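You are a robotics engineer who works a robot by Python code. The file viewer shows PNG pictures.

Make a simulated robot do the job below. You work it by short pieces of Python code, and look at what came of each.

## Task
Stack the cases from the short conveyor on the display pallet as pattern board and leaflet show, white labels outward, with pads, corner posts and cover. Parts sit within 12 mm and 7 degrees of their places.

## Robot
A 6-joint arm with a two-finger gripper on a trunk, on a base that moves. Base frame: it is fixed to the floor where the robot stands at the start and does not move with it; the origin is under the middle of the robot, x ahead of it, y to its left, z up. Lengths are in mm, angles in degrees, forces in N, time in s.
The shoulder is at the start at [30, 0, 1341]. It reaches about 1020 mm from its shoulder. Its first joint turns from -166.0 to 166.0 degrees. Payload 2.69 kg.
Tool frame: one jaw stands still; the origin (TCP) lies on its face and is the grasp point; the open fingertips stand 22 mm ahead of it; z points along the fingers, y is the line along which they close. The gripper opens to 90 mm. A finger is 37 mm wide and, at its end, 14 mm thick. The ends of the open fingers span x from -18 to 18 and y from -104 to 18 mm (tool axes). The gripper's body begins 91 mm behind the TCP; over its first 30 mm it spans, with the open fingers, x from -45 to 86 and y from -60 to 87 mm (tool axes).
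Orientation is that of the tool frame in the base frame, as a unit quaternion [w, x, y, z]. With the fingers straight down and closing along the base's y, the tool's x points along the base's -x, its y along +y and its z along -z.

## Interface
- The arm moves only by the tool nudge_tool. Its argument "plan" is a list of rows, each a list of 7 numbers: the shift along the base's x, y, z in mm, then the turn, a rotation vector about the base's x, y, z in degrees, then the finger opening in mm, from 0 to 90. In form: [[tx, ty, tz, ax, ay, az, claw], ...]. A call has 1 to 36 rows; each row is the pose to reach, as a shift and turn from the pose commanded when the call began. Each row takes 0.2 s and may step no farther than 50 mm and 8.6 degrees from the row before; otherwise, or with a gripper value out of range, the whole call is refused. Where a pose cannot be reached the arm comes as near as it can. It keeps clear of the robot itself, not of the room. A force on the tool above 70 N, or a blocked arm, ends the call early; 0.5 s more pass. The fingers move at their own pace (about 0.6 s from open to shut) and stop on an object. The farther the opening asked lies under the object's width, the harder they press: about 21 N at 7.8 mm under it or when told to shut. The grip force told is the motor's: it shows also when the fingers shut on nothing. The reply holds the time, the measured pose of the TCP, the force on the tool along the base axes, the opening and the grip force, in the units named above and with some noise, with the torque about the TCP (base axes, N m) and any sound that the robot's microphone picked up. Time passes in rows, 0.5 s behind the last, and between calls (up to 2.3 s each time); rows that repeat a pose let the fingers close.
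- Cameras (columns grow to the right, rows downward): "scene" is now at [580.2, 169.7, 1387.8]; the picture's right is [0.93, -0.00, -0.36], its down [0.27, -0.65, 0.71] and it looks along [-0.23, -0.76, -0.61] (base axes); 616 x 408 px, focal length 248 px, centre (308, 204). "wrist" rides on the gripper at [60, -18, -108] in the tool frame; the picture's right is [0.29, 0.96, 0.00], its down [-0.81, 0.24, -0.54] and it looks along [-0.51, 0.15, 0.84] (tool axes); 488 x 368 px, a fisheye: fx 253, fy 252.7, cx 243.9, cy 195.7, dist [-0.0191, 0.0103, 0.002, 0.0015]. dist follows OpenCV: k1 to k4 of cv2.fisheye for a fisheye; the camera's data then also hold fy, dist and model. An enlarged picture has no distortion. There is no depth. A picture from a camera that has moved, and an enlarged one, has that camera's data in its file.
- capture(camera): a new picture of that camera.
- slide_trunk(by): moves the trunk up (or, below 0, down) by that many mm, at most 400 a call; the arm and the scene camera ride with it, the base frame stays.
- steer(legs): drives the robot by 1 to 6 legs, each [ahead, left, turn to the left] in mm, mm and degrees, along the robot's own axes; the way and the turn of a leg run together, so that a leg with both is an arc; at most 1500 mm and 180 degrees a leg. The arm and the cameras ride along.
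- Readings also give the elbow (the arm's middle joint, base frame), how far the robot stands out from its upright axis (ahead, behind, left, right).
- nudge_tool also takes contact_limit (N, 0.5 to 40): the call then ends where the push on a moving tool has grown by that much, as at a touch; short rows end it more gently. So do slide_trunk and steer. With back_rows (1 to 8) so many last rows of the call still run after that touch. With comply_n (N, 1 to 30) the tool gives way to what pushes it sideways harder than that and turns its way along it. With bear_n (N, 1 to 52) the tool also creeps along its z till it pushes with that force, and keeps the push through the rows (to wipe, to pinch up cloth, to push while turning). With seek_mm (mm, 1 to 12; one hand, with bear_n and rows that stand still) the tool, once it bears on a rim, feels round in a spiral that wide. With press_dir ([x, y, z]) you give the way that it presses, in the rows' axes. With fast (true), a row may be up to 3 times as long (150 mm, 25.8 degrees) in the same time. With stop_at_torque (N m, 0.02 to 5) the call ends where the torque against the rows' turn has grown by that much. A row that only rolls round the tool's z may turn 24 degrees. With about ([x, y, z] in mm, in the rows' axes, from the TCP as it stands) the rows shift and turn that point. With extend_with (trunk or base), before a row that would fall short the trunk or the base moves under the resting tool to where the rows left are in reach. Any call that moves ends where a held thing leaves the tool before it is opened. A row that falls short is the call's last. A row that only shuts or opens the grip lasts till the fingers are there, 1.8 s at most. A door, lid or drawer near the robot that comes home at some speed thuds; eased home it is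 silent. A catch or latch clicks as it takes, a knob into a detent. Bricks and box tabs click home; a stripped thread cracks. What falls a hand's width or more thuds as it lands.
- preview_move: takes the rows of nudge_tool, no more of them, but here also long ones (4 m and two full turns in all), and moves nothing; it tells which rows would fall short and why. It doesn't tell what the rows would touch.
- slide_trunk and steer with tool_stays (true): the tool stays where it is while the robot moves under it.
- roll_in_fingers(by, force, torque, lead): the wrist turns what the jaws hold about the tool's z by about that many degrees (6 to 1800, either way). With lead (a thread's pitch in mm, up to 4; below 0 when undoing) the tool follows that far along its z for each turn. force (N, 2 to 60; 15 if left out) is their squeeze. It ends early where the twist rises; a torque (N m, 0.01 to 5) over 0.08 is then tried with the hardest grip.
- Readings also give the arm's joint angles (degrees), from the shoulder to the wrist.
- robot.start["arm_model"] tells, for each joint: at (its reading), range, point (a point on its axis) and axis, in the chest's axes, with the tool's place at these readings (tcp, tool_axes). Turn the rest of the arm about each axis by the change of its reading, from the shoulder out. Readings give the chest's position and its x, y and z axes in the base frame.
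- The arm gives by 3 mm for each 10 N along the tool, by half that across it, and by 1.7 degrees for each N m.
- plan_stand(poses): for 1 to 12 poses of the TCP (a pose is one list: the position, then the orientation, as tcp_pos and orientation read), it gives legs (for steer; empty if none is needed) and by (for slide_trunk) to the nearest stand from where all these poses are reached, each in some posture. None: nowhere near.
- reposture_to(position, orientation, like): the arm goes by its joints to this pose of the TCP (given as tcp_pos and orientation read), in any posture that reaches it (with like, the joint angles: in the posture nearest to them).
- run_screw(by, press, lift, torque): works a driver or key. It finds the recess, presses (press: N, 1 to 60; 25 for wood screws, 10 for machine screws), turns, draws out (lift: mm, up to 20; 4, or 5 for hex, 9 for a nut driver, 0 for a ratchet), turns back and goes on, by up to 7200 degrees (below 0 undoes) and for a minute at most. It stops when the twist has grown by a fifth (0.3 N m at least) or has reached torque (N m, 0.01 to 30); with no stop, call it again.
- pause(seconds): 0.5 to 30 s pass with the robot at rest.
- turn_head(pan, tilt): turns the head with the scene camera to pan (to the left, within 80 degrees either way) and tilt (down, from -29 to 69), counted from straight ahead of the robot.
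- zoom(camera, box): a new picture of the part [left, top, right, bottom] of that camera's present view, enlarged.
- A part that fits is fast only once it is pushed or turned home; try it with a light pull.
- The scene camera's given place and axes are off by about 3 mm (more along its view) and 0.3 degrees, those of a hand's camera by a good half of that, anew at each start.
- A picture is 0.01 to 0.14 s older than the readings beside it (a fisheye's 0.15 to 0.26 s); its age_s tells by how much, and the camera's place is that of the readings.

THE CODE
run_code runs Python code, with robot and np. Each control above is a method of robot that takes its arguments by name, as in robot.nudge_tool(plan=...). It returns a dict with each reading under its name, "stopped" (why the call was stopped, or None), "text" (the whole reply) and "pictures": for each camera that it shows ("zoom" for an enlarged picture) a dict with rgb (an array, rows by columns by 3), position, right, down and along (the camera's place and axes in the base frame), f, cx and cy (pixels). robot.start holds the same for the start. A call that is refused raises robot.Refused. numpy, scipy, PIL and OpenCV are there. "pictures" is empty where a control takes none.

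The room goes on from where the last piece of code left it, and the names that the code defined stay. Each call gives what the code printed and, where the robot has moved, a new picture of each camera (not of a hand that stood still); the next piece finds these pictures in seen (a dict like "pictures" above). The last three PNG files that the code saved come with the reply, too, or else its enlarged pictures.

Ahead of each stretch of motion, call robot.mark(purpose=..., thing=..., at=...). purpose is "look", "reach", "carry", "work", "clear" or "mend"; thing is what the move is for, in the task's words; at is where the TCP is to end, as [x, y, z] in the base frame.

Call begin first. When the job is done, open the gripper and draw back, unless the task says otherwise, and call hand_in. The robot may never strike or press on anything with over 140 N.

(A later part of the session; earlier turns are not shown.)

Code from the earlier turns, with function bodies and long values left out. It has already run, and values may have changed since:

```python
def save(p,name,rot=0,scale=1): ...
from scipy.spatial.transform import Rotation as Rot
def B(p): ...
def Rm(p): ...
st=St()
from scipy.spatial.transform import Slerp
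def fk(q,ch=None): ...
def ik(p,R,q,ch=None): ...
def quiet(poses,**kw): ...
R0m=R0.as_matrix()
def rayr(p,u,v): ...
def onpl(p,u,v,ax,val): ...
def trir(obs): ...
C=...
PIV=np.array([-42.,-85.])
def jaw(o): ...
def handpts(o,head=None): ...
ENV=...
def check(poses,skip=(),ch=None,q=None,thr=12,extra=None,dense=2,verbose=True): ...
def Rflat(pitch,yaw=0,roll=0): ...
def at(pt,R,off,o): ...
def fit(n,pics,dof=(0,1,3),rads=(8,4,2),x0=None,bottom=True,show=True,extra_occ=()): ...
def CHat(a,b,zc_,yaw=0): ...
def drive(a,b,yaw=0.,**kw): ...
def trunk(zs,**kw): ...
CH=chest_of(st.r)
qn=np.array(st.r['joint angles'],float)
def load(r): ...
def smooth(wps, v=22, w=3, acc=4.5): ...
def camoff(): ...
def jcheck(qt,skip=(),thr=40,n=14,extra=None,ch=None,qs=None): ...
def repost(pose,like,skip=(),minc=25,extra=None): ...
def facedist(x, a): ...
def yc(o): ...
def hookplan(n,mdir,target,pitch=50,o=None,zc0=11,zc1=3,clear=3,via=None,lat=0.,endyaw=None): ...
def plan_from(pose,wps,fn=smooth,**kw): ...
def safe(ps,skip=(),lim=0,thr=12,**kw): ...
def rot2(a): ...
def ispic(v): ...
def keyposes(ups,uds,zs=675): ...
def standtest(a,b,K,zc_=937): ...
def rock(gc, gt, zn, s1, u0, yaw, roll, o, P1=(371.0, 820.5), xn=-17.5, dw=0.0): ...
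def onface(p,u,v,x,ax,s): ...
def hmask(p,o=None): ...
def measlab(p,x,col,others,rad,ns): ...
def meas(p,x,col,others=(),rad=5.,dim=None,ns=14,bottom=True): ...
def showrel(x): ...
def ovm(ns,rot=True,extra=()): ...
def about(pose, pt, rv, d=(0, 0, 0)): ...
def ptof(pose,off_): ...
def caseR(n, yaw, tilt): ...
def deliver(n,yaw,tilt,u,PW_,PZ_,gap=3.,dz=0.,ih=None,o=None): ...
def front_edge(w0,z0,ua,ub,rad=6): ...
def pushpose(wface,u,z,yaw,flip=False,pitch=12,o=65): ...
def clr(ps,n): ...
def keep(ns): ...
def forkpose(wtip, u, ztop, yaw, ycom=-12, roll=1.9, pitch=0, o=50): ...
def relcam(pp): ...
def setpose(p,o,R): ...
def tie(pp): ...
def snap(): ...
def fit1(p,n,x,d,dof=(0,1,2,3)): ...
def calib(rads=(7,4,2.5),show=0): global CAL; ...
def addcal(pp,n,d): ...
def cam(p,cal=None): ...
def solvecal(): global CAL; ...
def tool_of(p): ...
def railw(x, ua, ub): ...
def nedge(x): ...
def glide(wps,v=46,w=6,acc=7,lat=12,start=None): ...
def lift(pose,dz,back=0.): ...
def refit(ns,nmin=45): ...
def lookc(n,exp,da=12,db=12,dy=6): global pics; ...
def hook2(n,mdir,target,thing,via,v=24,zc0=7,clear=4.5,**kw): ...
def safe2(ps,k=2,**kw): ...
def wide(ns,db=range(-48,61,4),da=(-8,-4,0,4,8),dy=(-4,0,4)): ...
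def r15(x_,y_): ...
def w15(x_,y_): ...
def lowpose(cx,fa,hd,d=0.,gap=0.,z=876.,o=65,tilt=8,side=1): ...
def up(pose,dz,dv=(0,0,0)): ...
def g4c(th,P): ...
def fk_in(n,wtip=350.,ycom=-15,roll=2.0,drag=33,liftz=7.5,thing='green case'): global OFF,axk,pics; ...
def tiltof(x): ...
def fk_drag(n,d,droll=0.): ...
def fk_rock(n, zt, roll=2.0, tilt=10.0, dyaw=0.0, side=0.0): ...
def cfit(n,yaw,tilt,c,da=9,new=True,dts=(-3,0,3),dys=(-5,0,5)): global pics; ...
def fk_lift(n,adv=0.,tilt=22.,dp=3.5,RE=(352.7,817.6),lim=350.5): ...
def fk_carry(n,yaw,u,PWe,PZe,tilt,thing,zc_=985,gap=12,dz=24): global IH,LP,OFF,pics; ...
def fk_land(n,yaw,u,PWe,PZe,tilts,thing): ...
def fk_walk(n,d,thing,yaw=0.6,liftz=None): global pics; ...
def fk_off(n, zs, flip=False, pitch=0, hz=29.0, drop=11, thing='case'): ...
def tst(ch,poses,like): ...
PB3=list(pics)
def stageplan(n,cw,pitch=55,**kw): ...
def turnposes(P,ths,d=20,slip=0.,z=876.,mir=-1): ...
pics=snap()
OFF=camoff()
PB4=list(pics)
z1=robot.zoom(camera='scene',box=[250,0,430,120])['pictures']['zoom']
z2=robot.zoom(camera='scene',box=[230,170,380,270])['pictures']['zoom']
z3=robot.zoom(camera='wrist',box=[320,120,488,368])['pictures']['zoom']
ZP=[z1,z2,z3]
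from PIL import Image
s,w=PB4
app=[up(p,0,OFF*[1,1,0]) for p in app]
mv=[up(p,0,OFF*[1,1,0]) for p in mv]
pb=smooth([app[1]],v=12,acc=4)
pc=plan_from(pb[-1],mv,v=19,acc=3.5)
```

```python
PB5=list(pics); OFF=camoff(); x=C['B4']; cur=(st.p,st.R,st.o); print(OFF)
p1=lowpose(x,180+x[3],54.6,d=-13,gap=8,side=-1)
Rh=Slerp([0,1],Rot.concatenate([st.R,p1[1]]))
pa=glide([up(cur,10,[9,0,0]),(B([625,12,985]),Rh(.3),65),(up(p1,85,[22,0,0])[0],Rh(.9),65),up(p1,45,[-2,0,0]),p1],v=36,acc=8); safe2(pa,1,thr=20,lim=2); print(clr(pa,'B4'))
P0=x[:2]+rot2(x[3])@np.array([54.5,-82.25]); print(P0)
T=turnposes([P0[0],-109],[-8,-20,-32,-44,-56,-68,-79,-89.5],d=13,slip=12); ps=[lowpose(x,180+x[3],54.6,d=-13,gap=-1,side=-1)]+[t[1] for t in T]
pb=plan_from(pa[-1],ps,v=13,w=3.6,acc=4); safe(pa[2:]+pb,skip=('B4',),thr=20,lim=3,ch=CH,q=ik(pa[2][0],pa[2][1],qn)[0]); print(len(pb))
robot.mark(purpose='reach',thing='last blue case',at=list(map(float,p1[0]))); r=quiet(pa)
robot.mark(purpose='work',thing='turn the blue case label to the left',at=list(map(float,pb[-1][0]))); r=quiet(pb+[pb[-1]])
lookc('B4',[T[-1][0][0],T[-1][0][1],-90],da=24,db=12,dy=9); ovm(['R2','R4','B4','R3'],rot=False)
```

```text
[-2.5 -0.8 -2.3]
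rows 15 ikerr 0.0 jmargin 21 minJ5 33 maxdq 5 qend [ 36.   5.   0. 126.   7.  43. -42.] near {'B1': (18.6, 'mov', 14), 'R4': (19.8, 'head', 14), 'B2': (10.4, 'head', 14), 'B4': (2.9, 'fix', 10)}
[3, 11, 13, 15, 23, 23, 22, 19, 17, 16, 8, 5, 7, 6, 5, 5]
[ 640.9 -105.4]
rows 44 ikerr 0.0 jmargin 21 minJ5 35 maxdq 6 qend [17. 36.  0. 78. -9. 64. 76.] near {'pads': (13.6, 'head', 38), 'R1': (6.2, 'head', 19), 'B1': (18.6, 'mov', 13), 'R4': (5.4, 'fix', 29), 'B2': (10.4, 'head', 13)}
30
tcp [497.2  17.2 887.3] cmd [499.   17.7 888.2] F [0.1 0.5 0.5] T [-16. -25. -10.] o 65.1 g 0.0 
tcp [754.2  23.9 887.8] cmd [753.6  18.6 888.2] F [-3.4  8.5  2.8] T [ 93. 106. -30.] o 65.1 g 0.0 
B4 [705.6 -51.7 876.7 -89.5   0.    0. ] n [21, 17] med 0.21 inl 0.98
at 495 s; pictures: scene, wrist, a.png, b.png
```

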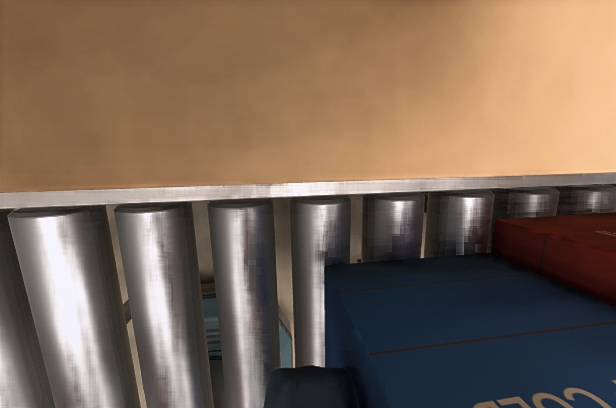

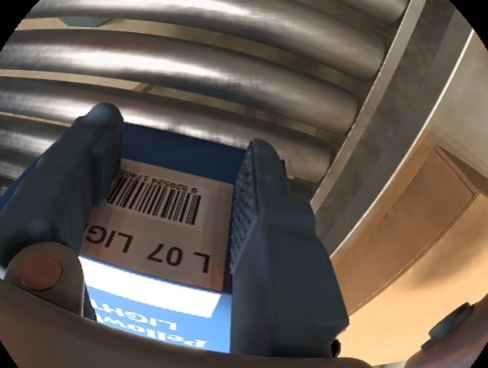

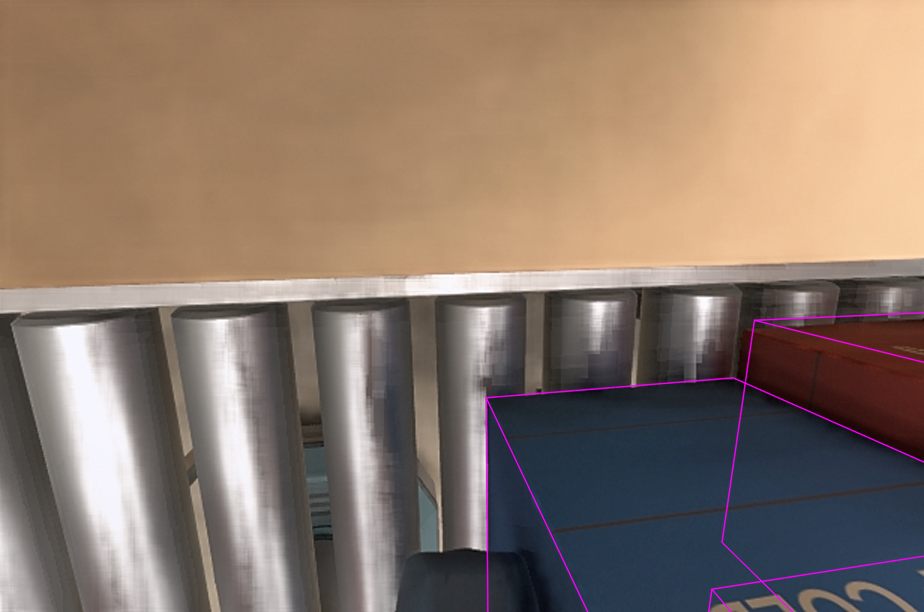

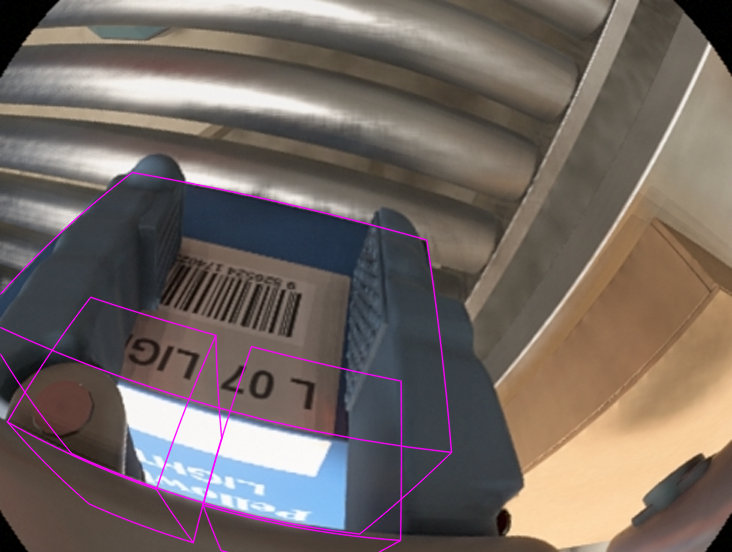

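```python
PB6=list(pics); cur=(st.p,st.R,st.o); C['R2'][1]=-189; C['R3'][1]=-189
app,mv=hookplan('B4',180,[548,-49],pitch=55,zc0=7,zc1=3,clear=5)
Rh=Slerp([0,1],Rot.concatenate([st.R,app[0][1]]))
pa=glide([up(cur,10,[-2,12,0]),(B([735,28,965]),Rh(.08),62),(B([770,0,1005]),Rh(.55),58),app[0]],v=40,w=7,acc=8); safe2(pa,2,thr=20,lim=4); print(clr(pa,'pads'),clr(pa,'B4'))
robot.mark(purpose='reach',thing='last blue case',at=list(map(float,app[1][0]))); r=quiet(pa)
pics=snap(); refit(['B4','R3'],nmin=20); OFF=camoff(); print(OFF)
app,mv=hookplan('B4',180,[548,C['B4'][1]+2],pitch=55,zc0=7,zc1=3,clear=4.5); app=[up(p,0,OFF*[1,1,0]) for p in app]; mv=[up(p,0,OFF*[1,1,0]) for p in mv]
pb=smooth([app[1]],v=12,acc=4); pc=plan_from(pb[-1],mv,v=19,acc=3.5); safe(pb+pc,thr=20,skip=('B4',))
robot.mark(purpose='carry',thing='blue case forward',at=list(map(float,pc[-1][0]))); r=quiet(pb+pc)
lookc('B4',[549,-50,-90],da=8,db=8,dy=3); refit(['R2','R4'],nmin=25); ovm(['R2','R4','B4','R3'],rot=False)
```

```text
rows 20 ikerr 0.0 jmargin 48 minJ5 40 maxdq 11 qend [ 28.  27.   0.  86.  27.  40. -47.] near {'pads': (19.6, 'head', 5), 'B4': (1.7, 'mov', 2)}
Traceback (most recent call last):
  File "code218", line 4, in <module>
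    pa=glide([up(cur,10,[-2,12,0]),(B([735,28,965]),Rh(.08),62),(B([770,0,1005]),Rh(.55),58),app[0]],v=40,w=7,acc=8); safe2(pa,2,thr=20,lim=4); print(clr(pa,'pads'),clr(pa,'B4'))
                                                                                                                      ~~~~~^^^^^^^^^^^^^^^^^^^
  File "code153", line 4, in safe2
    return safe(ps[k:],ch=CH,q=q,**kw)
  File "code81", line 21, in safe
    if c['err']>1 or c['jm']<1.5 or c['j5']<10 or c['dq']>25 or bad: raise RuntimeError('path check failed')
                                                                     ^^^^^^^^^^^^^^^^^^^^^^^^^^^^^^^^^^^^^^^
RuntimeError: path check failed
at 495 s; pictures: none, as the robot has not moved
```

```python
pa=glide([up(cur,10,[-2,14,0]),(B([740,36,962]),Rh(.02),65),(B([765,8,1005]),Rh(.5),58),app[0]],v=40,w=7,acc=8); print(clr(pa,'pads'),clr(pa,'B4')); safe2(pa,2,thr=20,lim=4)
robot.mark(purpose='reach',thing='last blue case',at=list(map(float,app[1][0]))); r=quiet(pa)
pics=snap(); refit(['B4','R3'],nmin=20); OFF=camoff(); print(OFF)
app,mv=hookplan('B4',180,[548,C['B4'][1]+2],pitch=55,zc0=7,zc1=3,clear=4.5); app=[up(p,0,OFF*[1,1,0]) for p in app]; mv=[up(p,0,OFF*[1,1,0]) for p in mv]
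pb=smooth([app[1]],v=12,acc=4); pc=plan_from(pb[-1],mv,v=19,acc=3.5); safe(pb+pc,thr=20,skip=('B4',))
robot.mark(purpose='carry',thing='blue case forward',at=list(map(float,pc[-1][0]))); r=quiet(pb+pc)
lookc('B4',[549,-50,-90],da=8,db=8,dy=3); refit(['R2','R4'],nmin=25); ovm(['R2','R4','B4','R3'],rot=False)
```

```text
[57, 48, 44, 41, 39, 37, 31, 22, 16, 21, 28, 38, 40, 44, 50, 49, 53, 54, 58, 63, 69, 73, 76, 76] [-2, 7, 11, 12, 13, 15, 17, 22, 28, 32, 34, 38, 40, 41, 40, 40, 38, 37, 34, 31, 28, 26, 25, 25]
rows 22 ikerr 0.0 jmargin 45 minJ5 40 maxdq 11 qend [ 28.  27.   0.  86.  27.  40. -47.] near {'pads': (15.7, 'head', 6), 'B4': (9.7, 'fix', 0)}
tcp [803.  -22.  982.3] cmd [801.5 -23.2 982.4] F [-0.5 -0.2  0.3] T [ 53. -11. -10.] o 55.6 g 0.0 
B4 [711.  -53.7 -88.7] 53 | 
[-1.9 -0.6  0.2]
rows 21 ikerr 0.0 jmargin 32 minJ5 33 maxdq 3 qend [ 38.  10.   0. 115.  42.  34. -72.] near {'R2': (12.7, 'mov', 20), 'R3': (12.6, 'mov', 13)}
tcp [638.3 -24.1 948.4] cmd [637.  -24.5 947.1] F [5.1 0.9 7. ] T [ 0.  0. 30.] o 55.6 g 0.2 
B4 [547.7 -53.9 876.7 -88.4   0.    0. ] n [33, 10] med 0.17 inl 0.93
R4 [594.5 192.8   0.2] 63 |
at 505 s; pictures: scene, wrist, a.png, b.png
```

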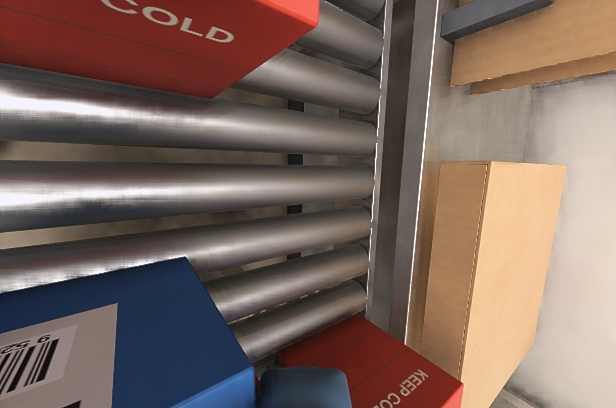

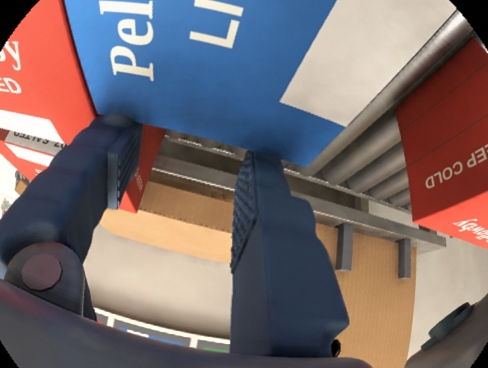

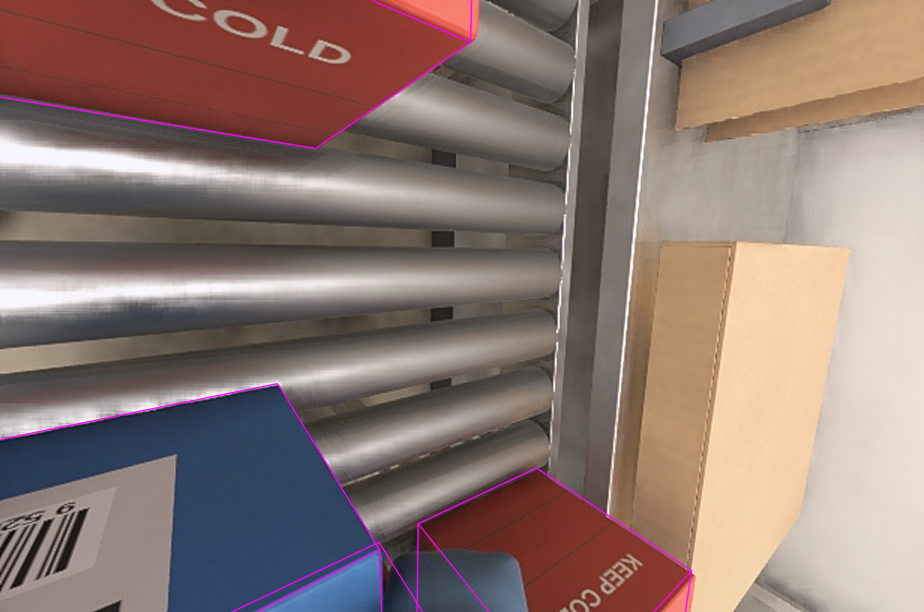

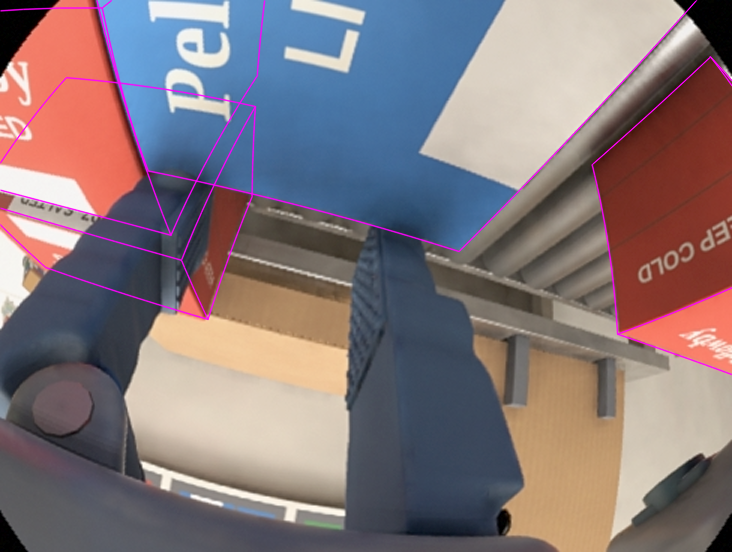

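```python
keep(['B4','R4']); PB7=list(pics)
print('moving tip', [(o,(PIV+jaw(o)*107.3).round(1)) for o in (0,3,10,20,30,50,65,90)])
s3,w3=PB3
# top right and top left corners of pad 1, seen in the wrist picture of PB3
print(onpl(w3,186/1.5,486/1.5,0,882), onpl(PB7[1],622/1.5,370/1.5,0,882),onpl(PB5[1],609/1.5,375/1.5,0,882))
print(onpl(s3,790/1.5,127/1.5,0,882),onpl(s3,923/1.5,111/1.5,0,882),onpl(s3,923/1.5,540/1.5,0,882))
print(onpl(ZP[2],300,346,0,882),onpl(ZP[2],265,346,0,882))
ch=CHat(129,248,1230)
Rpad=Rflat(90,-90)
for z in (1135,1200,1235): print(z,ik(B([885,294,z]),Rpad,np.array([0,50,0,50,0,70,90.]),ch))
```

```text
moving tip [(0, array([-0.2, 13.8])), (3, array([-3.6, 15.2])), (10, array([-11.7,  17.9])), (20, array([-23.1,  20.6])), (30, array([-34.5,  22. ])), (50, array([-57. ,  21.3])), (65, array([-73.7,  17.5])), (90, array([-101.1,    4.5]))]
[ 882.   154.3 1135.2] [882.  421.9 862.2] [882.  424.5 862.4]
[882.  425.9 954.6] [ 882.   420.8 1015.8] [ 882.   167.5 1053.9]
[ 882.   228.5 1131.6] [ 882.   192.1 1131.6]
1135 (array([-3.7, 55.4,  0. , 49.5, -0. , 75.3, 93.7]), np.float64(4.1854732983595735e-13))
1200 (array([-3.7, 54.2,  0. , 41.9, -0. , 84.1, 93.7]), np.float64(2.593483095088904e-13))
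1235 (array([-3.7, 54.8,  0. , 35.4, -0. , 90. , 93.7]), np.float64(2.945844924962251e-13))
at 505 s; pictures: none, as the robot has not moved
```

```python
zf=robot.zoom(camera='wrist',box=[50,80,330,300])['pictures']['zoom']; save(zf,'z0.png',scale=2)
print(PIV)
P_,L_=handpts(3); 
for l in np.unique(L_): X=P_[L_==l]; print(l,X.min(0).round(),X.max(0).round())
```

```text
[-42. -85.]
body [ -45.  -60. -280.] [ 45.  50. -91.]
cam [  86.  -45. -125.] [ 86.  10. -91.]
fix [-18.   0. -90.] [18. 28. 24.]
head [ -45.   75. -182.] [ 45. 144. -60.]
mov [-18. -61. -92.] [18.  2. 16.]
at 505 s; pictures: z0.png
```

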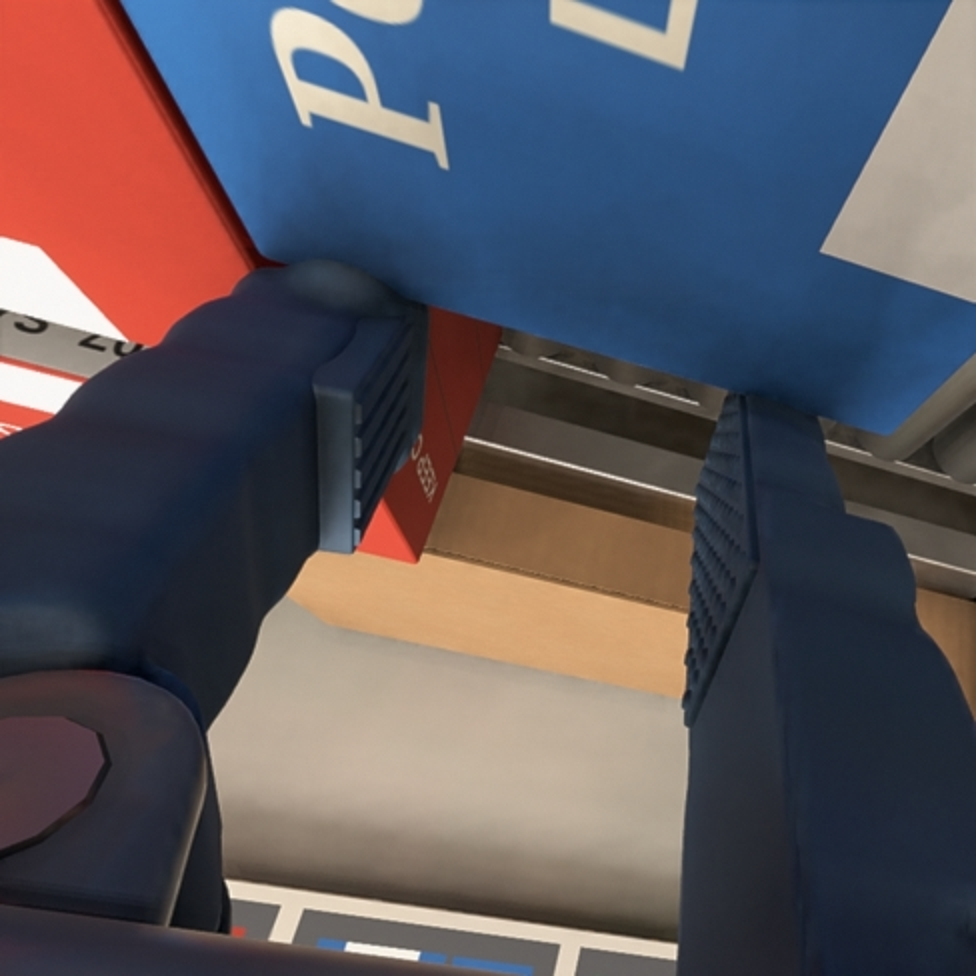

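```python
T_,Rt_=tool_of(pics[1])
def tray(p,u,v):
    o,d=rayr(p,u,v); return Rt_.T@(o-T_),Rt_.T@d
def onx(p,u,v,x):
    o,d=tray(p,u,v); return o+d*(x-o[0])/d[0]
def ony(p,u,v,y):
    o,d=tray(p,u,v); return o+d*(y-o[1])/d[1]
print('fixed pad near corner',ony(zf,757/2,568/2,0),'far corner',ony(zf,688/2,725/2,0),'tip',ony(zf,745/2,395/2,0))
def tocl(X,o0=55.5,o1=3):
    j=jaw(o0); n=np.array([j[1],-j[0]]); v=X[1:]-PIV; a,b=v@j,v@n; j=jaw(o1); n=np.array([j[1],-j[0]]); return np.round(PIV+a*j+b*n,1)
for nm,(u,v) in {'mov pad base near':(356,395),'mov tip near':(425,315),'mov pad root':(315,383)}.items():
    X=onx(zf,u/2,v/2,15); print(nm,X,tocl(X))
X=onx(zf,356/2,552/2,-15); print(X,tocl(X))
```

```text
fixed pad near corner [ 17.5   0.  -44.3] far corner [-12.6   0.  -42.7] tip [17.6  0.   6.6]
mov pad base near [ 15.  -53.1 -24.7] [-19.1 -28.1]
mov tip near [ 15.  -56.4   8.1] [-4.4  1.4]
mov pad root [ 15.  -58.3 -24.4] [-23.4 -25. ]
[-15.  -54.8 -20.4] [-18.3 -23.6]
at 505 s; pictures: none, as the robot has not moved
```

```python
ENV['pads']=(np.array([901.,290.,998.,0,0,0]),np.array([76.,274.,274.]))
hov=(B([889,289.5,1200]),Rpad,25)
robot.mark(purpose='reach',thing='pad in the rack',at=list(map(float,B([886,289.5,1125]))))
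r=trunk(1225)
Rh=Slerp([0,1],Rot.concatenate([st.R,Rpad]))
pa=glide([(B([790,150,1240]),Rh(.6),35),hov],v=46,w=7.5,acc=8); safe(pa,thr=30,lim=15)
r=quiet(pa)
pics=snap(); save(pics[0],'a.png',scale=1.5); save(pics[1],'b.png',scale=1.5); print(camoff())
```

```text
chest z 1223.6 tcp [ 637.3  -25.1 1233.7] F [ 0.3 -0.8  0. ] 
rows 19 ikerr 0.0 jmargin 28 minJ5 30 maxdq 18 qend [-4. 56.  0. 38. -0. 87. 93.] near {}
tcp [ 887.9  289.7 1200.5] cmd [ 889.   289.5 1200. ] F [ 0.3 -0.8 -0.2] T [0. 0. 0.] o 25.6 g 0.0 
[ 0.2  1.1 -0.2]
at 513 s; pictures: scene, wrist, a.png, b.png
```

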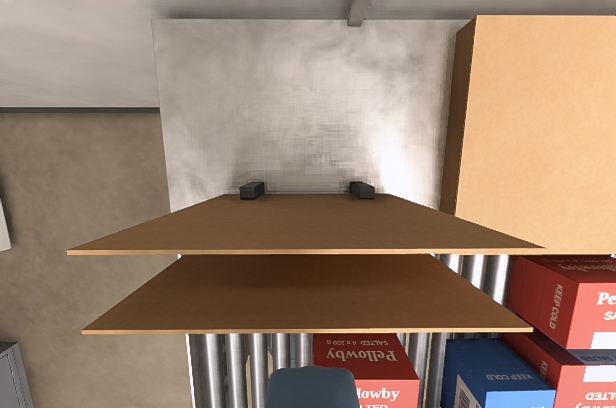

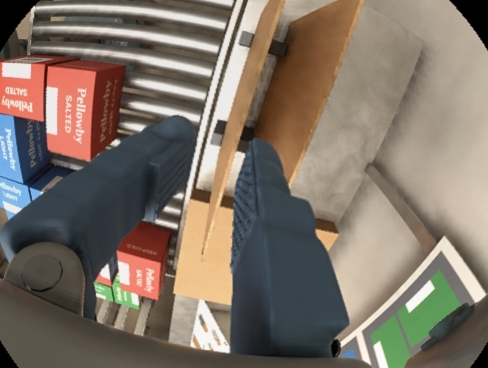

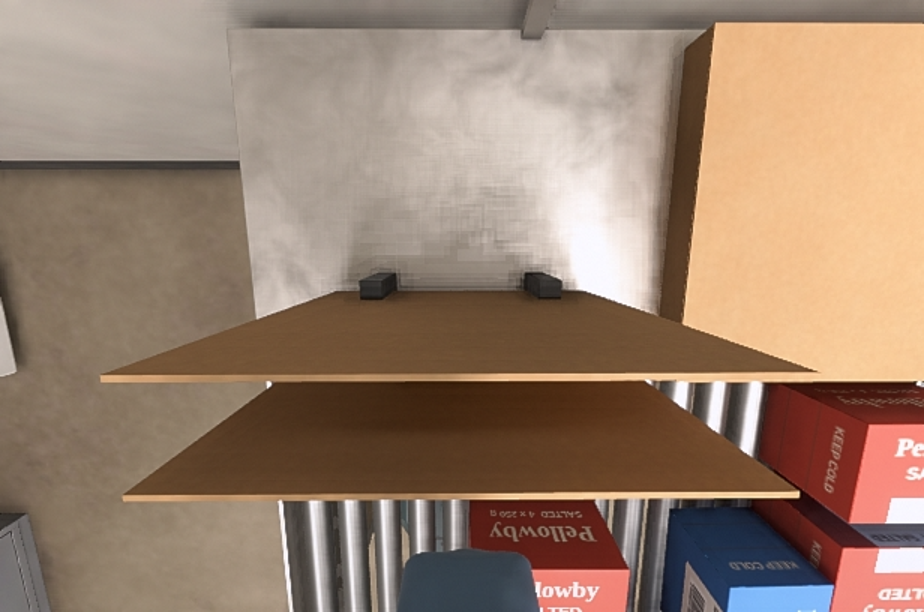

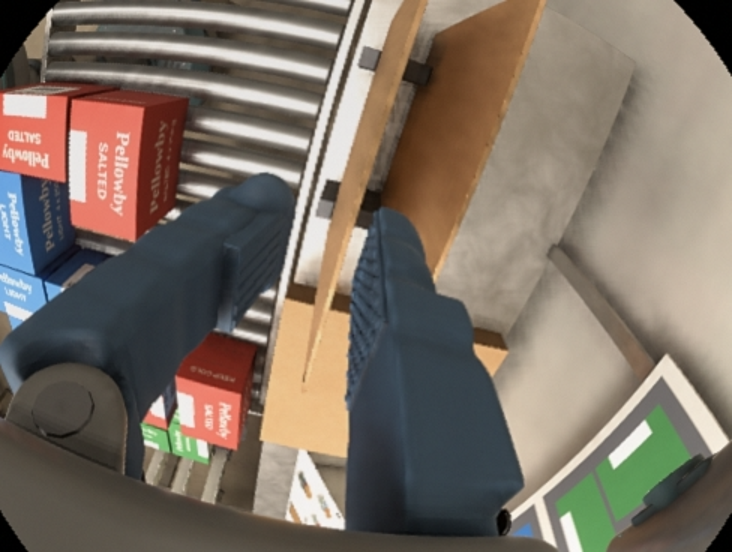

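```python
PB8=list(pics); s,w=pics
print('pad1 right top',trir([(s,799/1.5,495/1.5),(w,304/1.5,386/1.5)]))
for nm,(u,v) in {'p1 L back':(123,495.5),'p1 L front':(123,501),'p1 R back':(799,492),'p1 R front':(799,497.5),'p2 L back':(101,375),'p2 R back':(821,372),'p2 L front':(101,382)}.items(): print(nm,onpl(s,u/1.5,v/1.5,2,1133).round(1))
print('p2 bottom',onpl(s,336/1.5,291/1.5,2,863).round(1),onpl(s,585/1.5,291/1.5,2,863).round(1))
print('cover far left top',onpl(s,715/1.5,23/1.5,2,920.6).round(1),'bottom',onpl(s,685/1.5,47/1.5,2,863).round(1))
print('bench far left',onpl(s,228/1.5,29/1.5,2,861).round(1))
print('cover in wrist',onpl(w,262/1.5,440/1.5,2,920.6).round(1))
```

```text
pad1 right top (array([ 884.7,  157.1, 1133.5]), [array([-5., -2.]), array([-0.6,  2.2])])
p1 L back [ 882.4  425.7 1133. ]
p1 L front [ 879.9  426.1 1133. ]
p1 R back [ 884.3  153.5 1133. ]
p1 R front [ 881.7  153.  1133. ]
p2 L back [ 933.2  425.8 1133. ]
p2 R back [ 935.5  154.1 1133. ]
p2 L front [ 930.4  426.2 1133. ]
p2 bottom [925.1 425.8 863. ] [926.8 153.3 863. ]
cover far left top [1160.6   80.4  920.6] bottom [1168.6   71.8  863. ]
bench far left [1180.1  516.5  861. ]
cover in wrist [ 853.9 -243.1  920.6]
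at 513 s; pictures: none, as the robot has not moved
```

```python
OFF=camoff(); Rpad=Rflat(90,-89.6)
g0=(B(np.array([888.,289.6,1150])+OFF),Rpad,22); g1=(B(np.array([886.5,289.6,1124])+OFF),Rpad,18); g2=(B(np.array([883.8,289.6,1124])+OFF),Rpad,8)
pa=glide([g0,g1],v=22,acc=7)+[g2]
r=quiet(pa); r=quiet([(g2[0],g2[1],0)])
pics=snap(); save(pics[0],'a.png',scale=1.5); save(pics[1],'b.png',scale=1.5)
```

```text
tcp [ 884.5  291.4 1125.6] cmd [ 884.   290.7 1123.8] F [-0.4  0.6  0.6] T [  9. -42.  10.] o 7.0 g 0.0 
tcp [ 883.7  290.1 1123.7] cmd [ 884.   290.7 1123.8] F [-0.3  0.  -0.1] T [ 8. 67. 70.] o 3.2 g 18.2
at 516 s; pictures: scene, wrist, a.png, b.png
```

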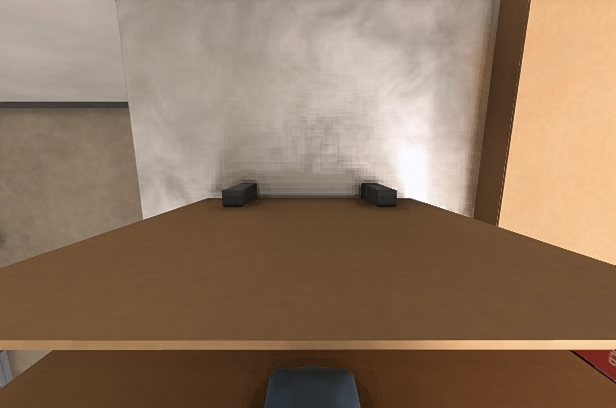

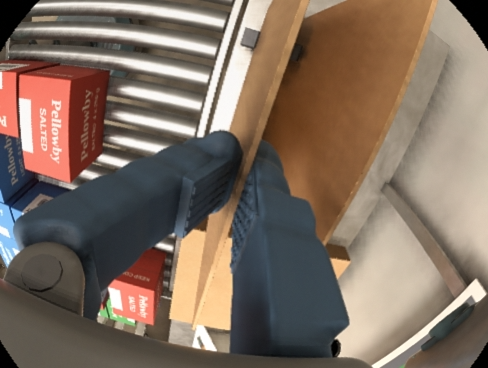

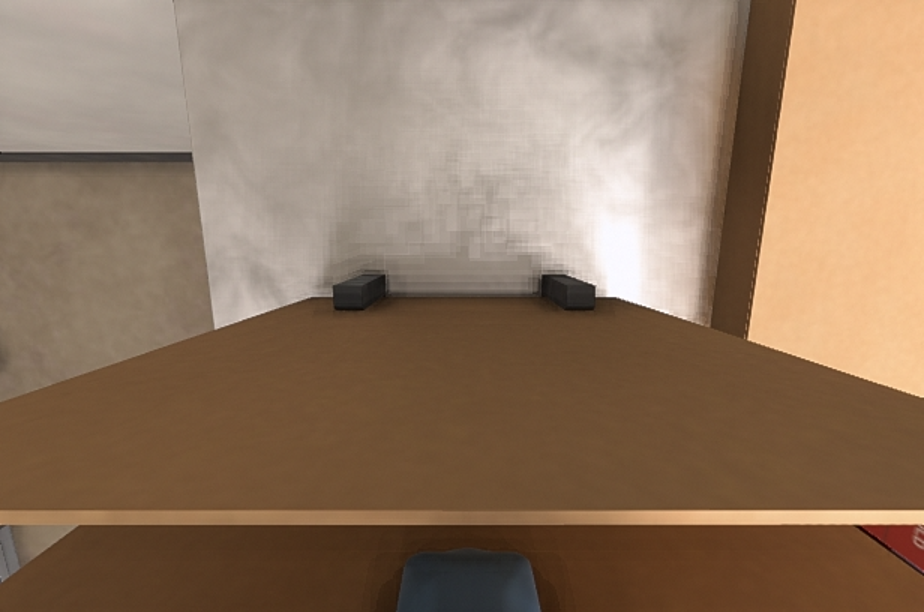

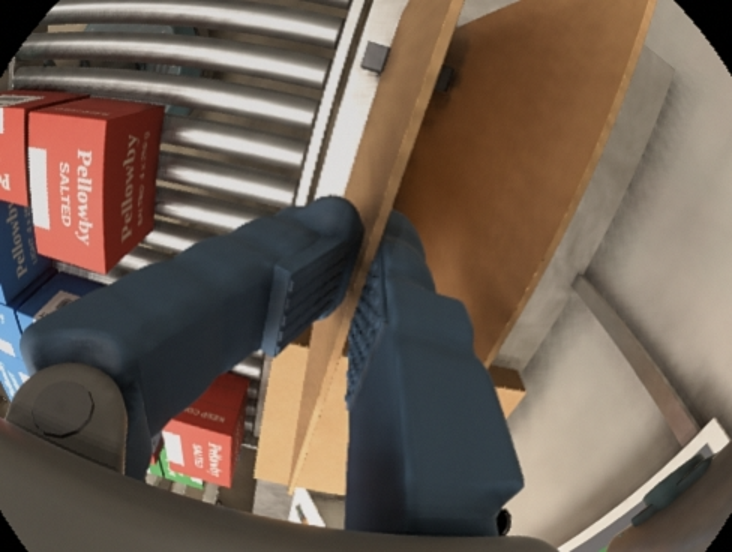

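```python
K=keyposes([-193,-55,85],[(-581,545),(-439,600),(-411,431),(-553,431)],zs=796)
K['pad']=(B([405,-496,797]),Rflat(0,0,90),0)
print(Rm(K['pad'][1].apply([0,1,0])))
for a,b in [(-350,-190),(-340,-150),(-320,-190),(-340,-230),(-300,-150)]:
    standtest(a,b,K)
    ch=CHat(a,b,937); H={}
    for pit,wf in ((35,635),(40,635),(45,635),(50,455),(55,455)): H[f'h{pit}_{wf}']=at([wf,-54,935],Rflat(pit,2),[16.8,yc(55),5],55)
    print('   ',tst(ch,H,[[-10,50,0,40,0,30,0]]))
```

```text
[-0.  0.  1.]
(-350, -190) in-193:10/J3/-97/e137 pk-193:1/J5/-114/e113 in-55:16/J3/-91/e131 pk-55:5/J5/-110/e108 in85:30/J3/-82/e117 pk85:13/J5/-102/e96 dl-581:19/J5/-96/e82 dl0-581:45/J5/-70/e93 rt-581:37/J5/-78/e106 ps-581:55/J1/-40/e60 dl-439:11/J5/-104/e97 dl0-439:39/J5/-76/e108 rt-439:25/J3/-86/e122 ps-439:58/J1/-32/e64 dl-411:10/J5/-105/e99 dl0-411:37/J3/-78/e110 rt-411:23/J3/-88/e124 ps-411:42/J3/-50/e105 dl-553:18/J5/-97/e86 dl0-553:44/J5/-71/e96 rt-553:35/J5/-80/e110 ps-553:57/J3/-50/e90 pad:48/J5/-67/e94
    h35_635:X9[-12, 74, 12, -12, 40, 15] h40_635:X23[-11, 73, 12, -10, 44, 13] h45_635:X38[-11, 73, 12, -8, 48, 12] h50_455:[-14, 39, 72, -15, 31, 23] h55_455:[-14, 42, 65, -11, 39, 18]
(-340, -150) in-193:9/J3/-98/e138 pk-193:-0/J5/-115/e115 in-55:12/J3/-94/e135 pk-55:2/J5/-113/e112 in85:24/J3/-86/e123 pk85:10/J5/-105/e101 dl-581:21/J5/-94/e78 dl0-581:46/J5/-69/e89 rt-581:38/J5/-77/e102 ps-581:52/J3/-42/e54 dl-439:12/J5/-103/e96 dl0-439:39/J5/-76/e106 rt-439:28/J3/-85/e119 ps-439:57/J1/-34/e62 dl-411:11/J5/-104/e98 dl0-411:38/J5/-77/e109 rt-411:25/J3/-87/e122 ps-411:43/J3/-51/e104 dl-553:19/J5/-96/e82 dl0-553:44/J5/-71/e93 rt-553:36/J5/-79/e106 ps-553:60/J3/-51/e87 pad:48/J5/-67/e91
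    h35_635:[-9, 67, 25, -10, 34, 12] h40_635:X9[-9, 73, 12, -7, 45, 9] h45_635:X24[-9, 72, 12, -6, 49, 8] h50_455:[-11, 37, 77, -12, 28, 18] h55_455:[-11, 39, 71, -8, 36, 14]
(-320, -190) in-193:6/J3/-101/e141 pk-193:-3/J5/-118/e118 in-55:12/J3/-94/e135 pk-55:2/J5/-113/e113 in85:26/J3/-85/e121 pk85:10/J5/-105/e100 dl-581:16/J5/-99/e87 dl0-581:42/J5/-73/e98 rt-581:34/J5/-81/e110 ps-581:59/J1/-43/e68 dl-439:8/J5/-107/e102 dl0-439:34/J3/-80/e113 rt-439:21/J3/-89/e126 ps-439:62/J1/-36/e73 dl-411:6/J5/-109/e104 dl0-411:32/J3/-81/e115 rt-411:19/J3/-91/e128 ps-411:36/J3/-53/e111 dl-553:14/J5/-101/e91 dl0-553:41/J5/-74/e101 rt-553:33/J5/-82/e114 ps-553:51/J3/-53/e96 pad:45/J5/-70/e99
    h35_635:[-12, 62, 36, -17, 29, 21] h40_635:[-12, 70, 16, -11, 45, 14] h45_635:X14[-12, 72, 12, -9, 51, 12] h50_455:[-15, 35, 79, -18, 28, 26] h55_455:[-14, 37, 74, -12, 36, 20]
(-340, -230) in-193:10/J3/-97/e137 pk-193:0/J5/-115/e114 in-55:18/J3/-89/e129 pk-55:6/J5/-109/e107 in85:34/J3/-81/e113 pk85:14/J5/-101/e92 dl-581:16/J5/-99/e89 dl0-581:42/J5/-73/e100 rt-581:34/J5/-81/e113 ps-581:60/J1/-41/e69 dl-439:8/J5/-107/e102 dl0-439:34/J3/-79/e113 rt-439:21/J3/-90/e126 ps-439:61/J1/-33/e71 dl-411:7/J5/-108/e104 dl0-411:33/J3/-80/e114 rt-411:19/J3/-91/e128 ps-411:37/J3/-51/e110 dl-553:14/J5/-101/e92 dl0-553:41/J5/-74/e103 rt-553:31/J3/-83/e116 ps-553:50/J3/-51/e97 pad:45/J5/-70/e100
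    h35_635:X9[-15, 74, 12, -16, 41, 19] h40_635:X23[-14, 73, 12, -13, 44, 17] h45_635:X37[-14, 73, 12, -11, 48, 15] h50_455:[-18, 40, 71, -19, 32, 29] h55_455:[-17, 42, 65, -14, 40, 23]
(-300, -150) in-193:3/J3/-105/e144 pk-193:-6/J5/-121/e121 in-55:7/J3/-99/e140 pk-55:-3/J5/-118/e118 in85:19/J3/-89/e128 pk85:5/J5/-110/e107 dl-581:17/J5/-98/e84 dl0-581:42/J5/-73/e95 rt-581:35/J5/-80/e107 ps-581:58/J1/-45/e66 dl-439:8/J5/-107/e102 dl0-439:35/J3/-80/e112 rt-439:22/J3/-88/e125 ps-439:62/J1/-38/e74 dl-411:6/J5/-109/e105 dl0-411:32/J3/-81/e115 rt-411:20/J3/-90/e127 ps-411:36/J3/-54/e111 dl-553:15/J5/-100/e89 dl0-553:41/J5/-74/e99 rt-553:33/J5/-82/e111 ps-553:53/J3/-54/e94 pad:44/J5/-71/e97
    h35_635:[-9, 54, 50, -16, 22, 20] h40_635:[-9, 57, 42, -11, 32, 14] h45_635:[-9, 63, 29, -7, 44, 10] h50_455:[-12, 31, 86, -15, 24, 21] h55_455:[-11, 33, 81, -10, 32, 16]
at 516 s; pictures: none, as the robot has not moved
```

```python
cur=(st.p,st.R,0)
pa=glide([up(cur,50),up(cur,92,[-2,0,0]),up(cur,135,[-50,0,0])],v=26,acc=6); check(pa,skip=('pads',))
robot.mark(purpose='carry',thing='pad onto the green layer',at=list(map(float,B([405,-496,797])))); r=quiet(pa+[pa[-1]]*2); print(load(r))
pics=snap(); save(pics[0],'a.png',scale=1.5); save(pics[1],'b.png',scale=1.5); print(camoff())
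```

```text
rows 11 ikerr 0.0 jmargin 28 minJ5 75 maxdq 5 qend [-4. 42.  0. 55. -0. 83. 93.] near {}
tcp [ 833.9  291.8 1259.7] cmd [ 834.   290.7 1258.8] F [-0.2 -0.  -0.5] T [ 28. -30.  10.] o 3.0 g 18.0 
Fz -0.5 y 0 z 0
[-0.1  0.7 -0.9]
at 519 s; pictures: scene, wrist, a.png, b.png
```

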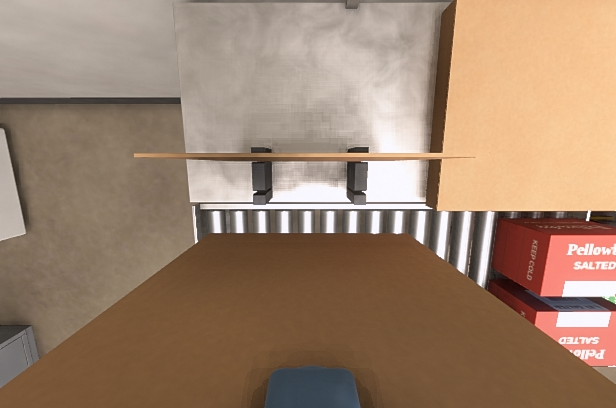

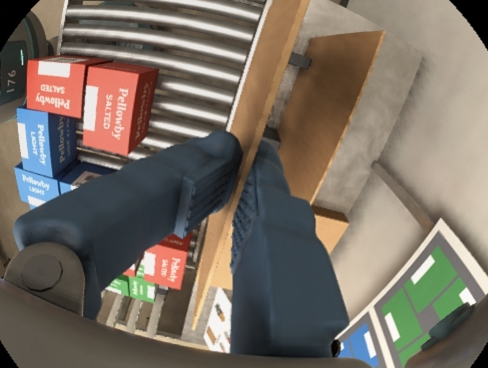

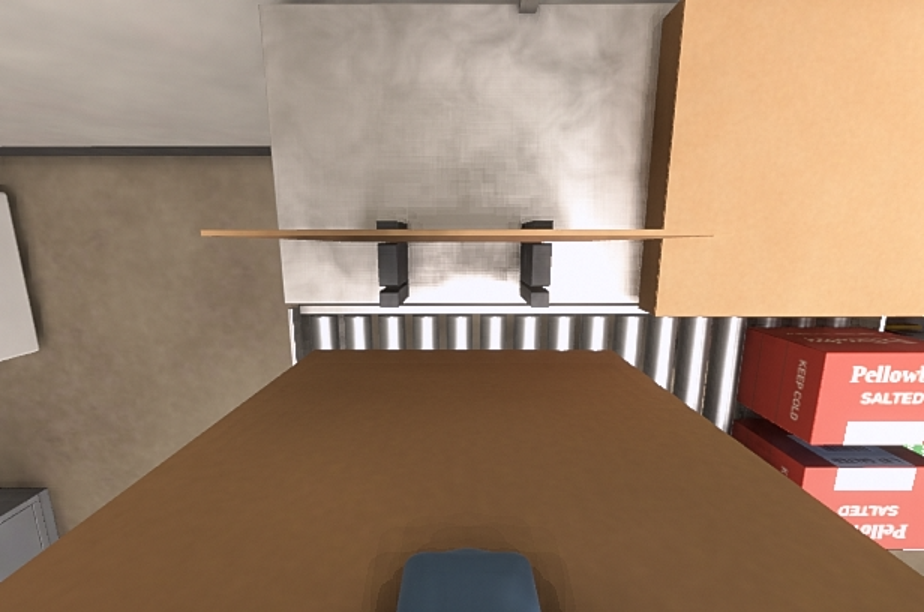

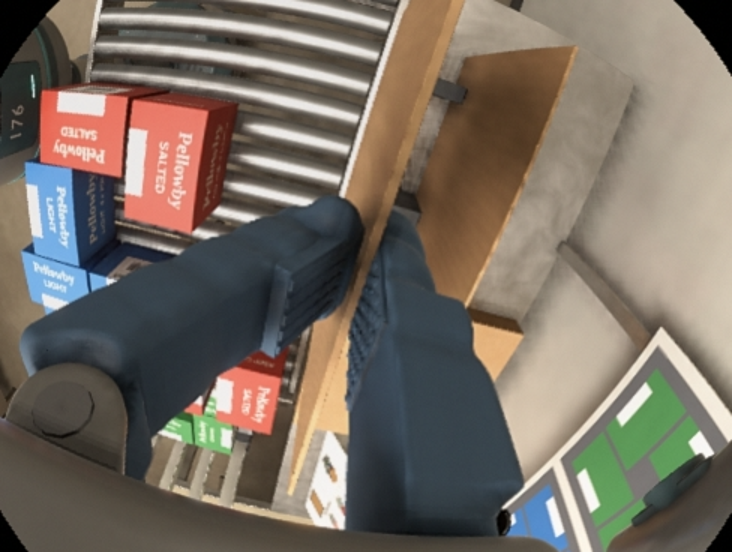

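```python
T_,Rt_=tool_of(pics[1]); s,w=pics
for u,v in [(310,350),(615,351),(0,583),(923,592)]: print(ony(s,u/1.5,v/1.5,0).round(1))
print(ony(w,293/1.5,494/1.5,-1.5).round(1))
PADP=np.array([[x_,-1.5,z_] for x_ in np.linspace(-136,136,9) for z_ in np.linspace(-9,263,9)])
r=drive(-375,-190)
pics=snap(); save(pics[0],'a.png',scale=1.5); save(pics[1],'b.png',scale=1.5); print(camoff())
```

```text
[132.4   0.  243.2]
[-131.     0.   242.1]
[132.7   0.   23.3]
[-125.7    0.    20.2]
[-122.6   -1.5  -16. ]
base [-383.7 -192.6   -0.6] tcp [ 323.5 -139.7 1260.7] F [-0.9 -0.3  0.2] 
[0.8 2.1 0.4]
at 523 s; pictures: scene, wrist, a.png, b.png
```

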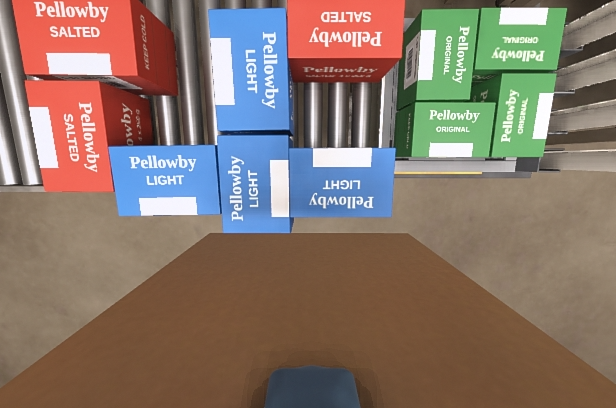

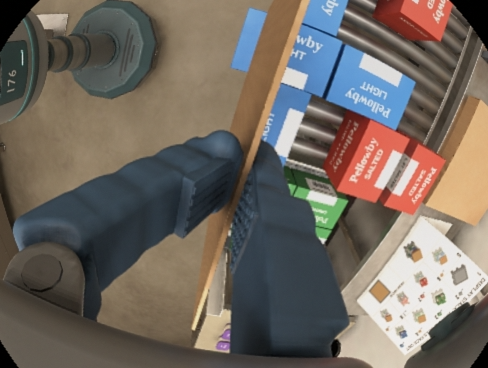

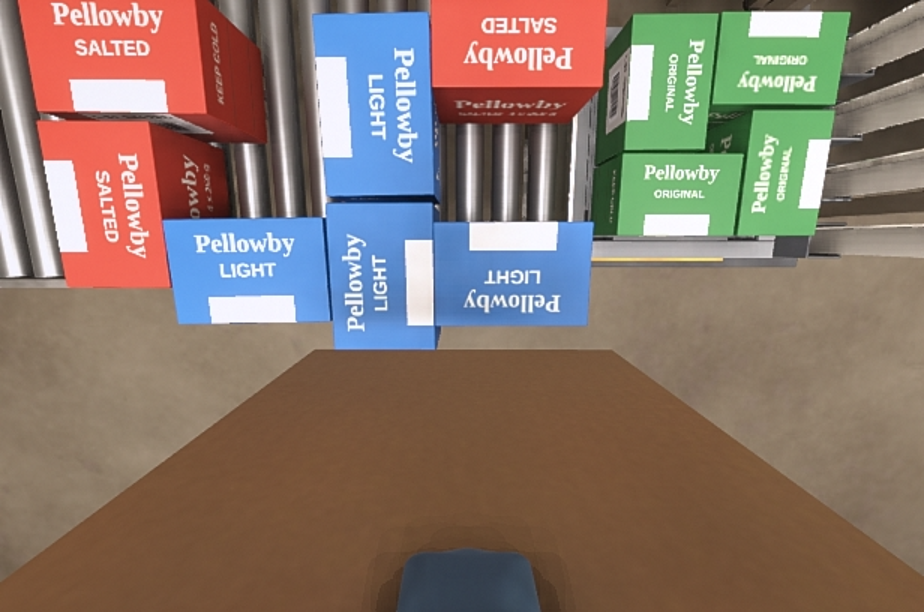

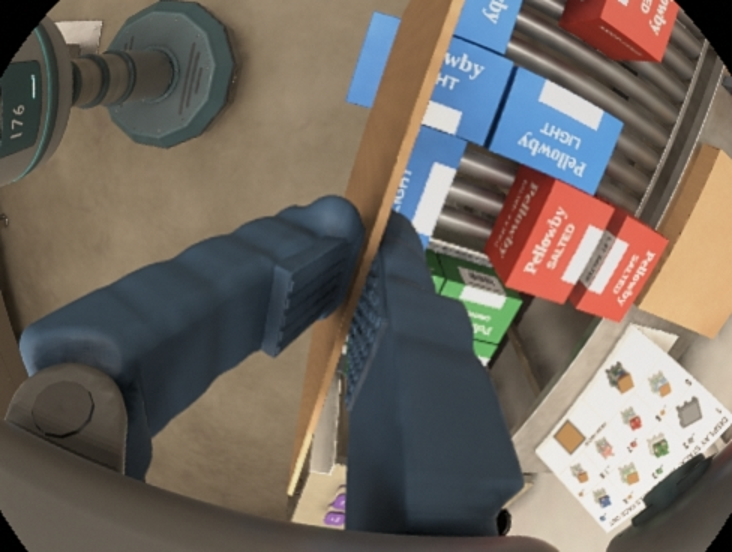

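```python
PL2=list(pics); refit(['B1','B2','B3','B4','R1','R2','R4','R3'],nmin=25); GC={k:C[k].copy() for k in ['G1','G2','G3','G4']}
for k in GC: print(k,fit(k,pics,rads=(4,2),show=False).round(1)); C[k]=GC[k]
zpost=robot.zoom(camera='scene',box=[500,0,616,180])['pictures']['zoom']; save(zpost,'z0.png',scale=1.5)
tgt=(B([385,-496,1125]),Rflat(0,0.6,90),0)
qt,e=ik(tgt[0],tgt[1],[-40,45,0,100,40,-70,80]); print(qn.round(),qt.round(),e,jcheck(qt,thr=150,extra=PADP))
for s_ in np.linspace(0,1,8):
    p,R=fk(qn+(qt-qn)*s_); X=(PADP@R.T+p)@R0m; print(Rm(p).round(),X.min(0).round(),X.max(0).round())
```

```text
B1 [377.2 -54.9  91. ] 87 | B2 [380.6  86.    1.2] 54 | B3 [ 379.7 -191.5  180.8] 53 | B4 [540.8 -53.3 -88.4] 81 | R1 [451.7 224.1 -90.3] 28 | R2 [ 624.6 -189.4  180.4] 47 | R4 [588.3 193.5   0.1] 114 | R3 [ 752.6 -188.8    0.5] 41 | 
G1 [ 484.4 -439.   734.     1.8    0.     0. ]
G2 [ 650.9 -549.8  734.   180.8    0.     0. ]
G3 [ 620.4 -411.4  734.   -89.6    0.     0. ]
G4 [ 514.2 -580.1  734.    90.9    0.     0. ]
[-4. 41.  0. 56.  0. 83. 93.] [ 32.  55.   0.  93. -37. -64. 109.] 3.609670486767055e-13 {'conv': 113, 'stopA': 91, 'posts': 52, 'roll': 109, 'B1': 15, 'B2': 66, 'G3': 148, 'R2': -7, 'B4': 12, 'R3': 59, 'B3': 26}
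[ 320. -140. 1263.] [ 318. -276.  999.] [ 319.   -2. 1272.]
[ 383. -221. 1211.] [ 367. -378.  948.] [ 457.  -86. 1228.]
[ 429. -303. 1174.] [ 401. -481.  928.] [ 568. -168. 1196.]
[ 457. -375. 1149.] [ 423. -566.  935.] [ 648. -240. 1172.]
[ 466. -431. 1133.] [ 432. -624.  962.] [ 697. -296. 1154.]
[ 457. -468. 1124.] [ 427. -650. 1004.] [ 714. -333. 1140.]
[ 430. -489. 1121.] [ 410. -649. 1057.] [ 698. -353. 1129.]
[ 385. -496. 1125.] [ 375. -632. 1123.] [ 649. -357. 1124.]
at 523 s; pictures: z0.png
```

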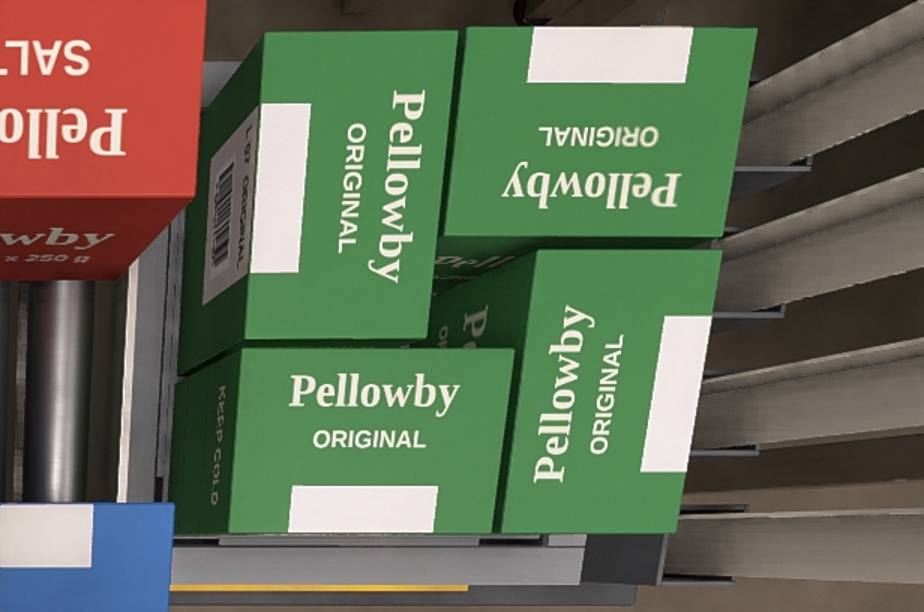

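```python
for k,x_ in {'B4':[547.7,-53.9,-88.4],'R4':[594.5,192.8,0.2],'R3':[759,-189,0.5]}.items(): C[k][[0,1,3]]=x_
for zt in (1200,1240):
    tgt=(B([385,-496,zt]),Rflat(0,0.6,90),0)
    qt,e=ik(tgt[0],tgt[1],[-40,45,0,100,40,-70,80]); print(qt.round(),e,jcheck(qt,thr=150,extra=PADP,n=30))
    print(min(((PADP@fk(qn+(qt-qn)*s_)[1].T+fk(qn+(qt-qn)*s_)[0])@R0m)[:,2].min() for s_ in np.linspace(0,1,30)))
```

```text
[ 32.  47.   0.  94. -39. -59. 113.] 3.045124381797565e-13 {'conv': 138, 'stopA': 120, 'posts': 72, 'roll': 134, 'B1': 26, 'B2': 61, 'R2': 21, 'B4': 30, 'R3': 82, 'B3': 31}
952.7798909573155
[ 32.  43.   0.  95. -41. -56. 116.] 5.397195625611713e-13 {'conv': 149, 'stopA': 133, 'posts': 88, 'roll': 145, 'B1': 32, 'B2': 62, 'R2': 35, 'B4': 36, 'R3': 96, 'B3': 37}
963.6831877955099
at 523 s; pictures: none, as the robot has not moved
```

```python
tgt=(B([388,-490,1265]),Rflat(0,0.6,90),0)
r=repost(tgt,[32,43,0,95,-41,-56,116],extra=PADP,minc=28); print(r['opening'],r['grip_force'])
pics=snap(); PL3=list(pics); save(pics[0],'a.png',scale=1.5); save(pics[1],'b.png',scale=1.5); print(camoff())
```

```text
repost to [ 31.  41.   0.  94. -41. -54. 118.] {'B1': 38, 'B4': 37}
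Traceback (most recent call last):
  File "code231", line 2, in <module>
    r=repost(tgt,[32,43,0,95,-41,-56,116],extra=PADP,minc=28); print(r['opening'],r['grip_force'])
  File "code79", line 14, in repost
    r=robot.reposture_to(position=list(map(float,pose[0])),orientation=quat(pose[1]),like=list(map(float,qt))); sync(r); st.p,st.R=pose[0],pose[1]
Refused: it found no way there; nothing moved
at 523 s; pictures: scene, wrist
```

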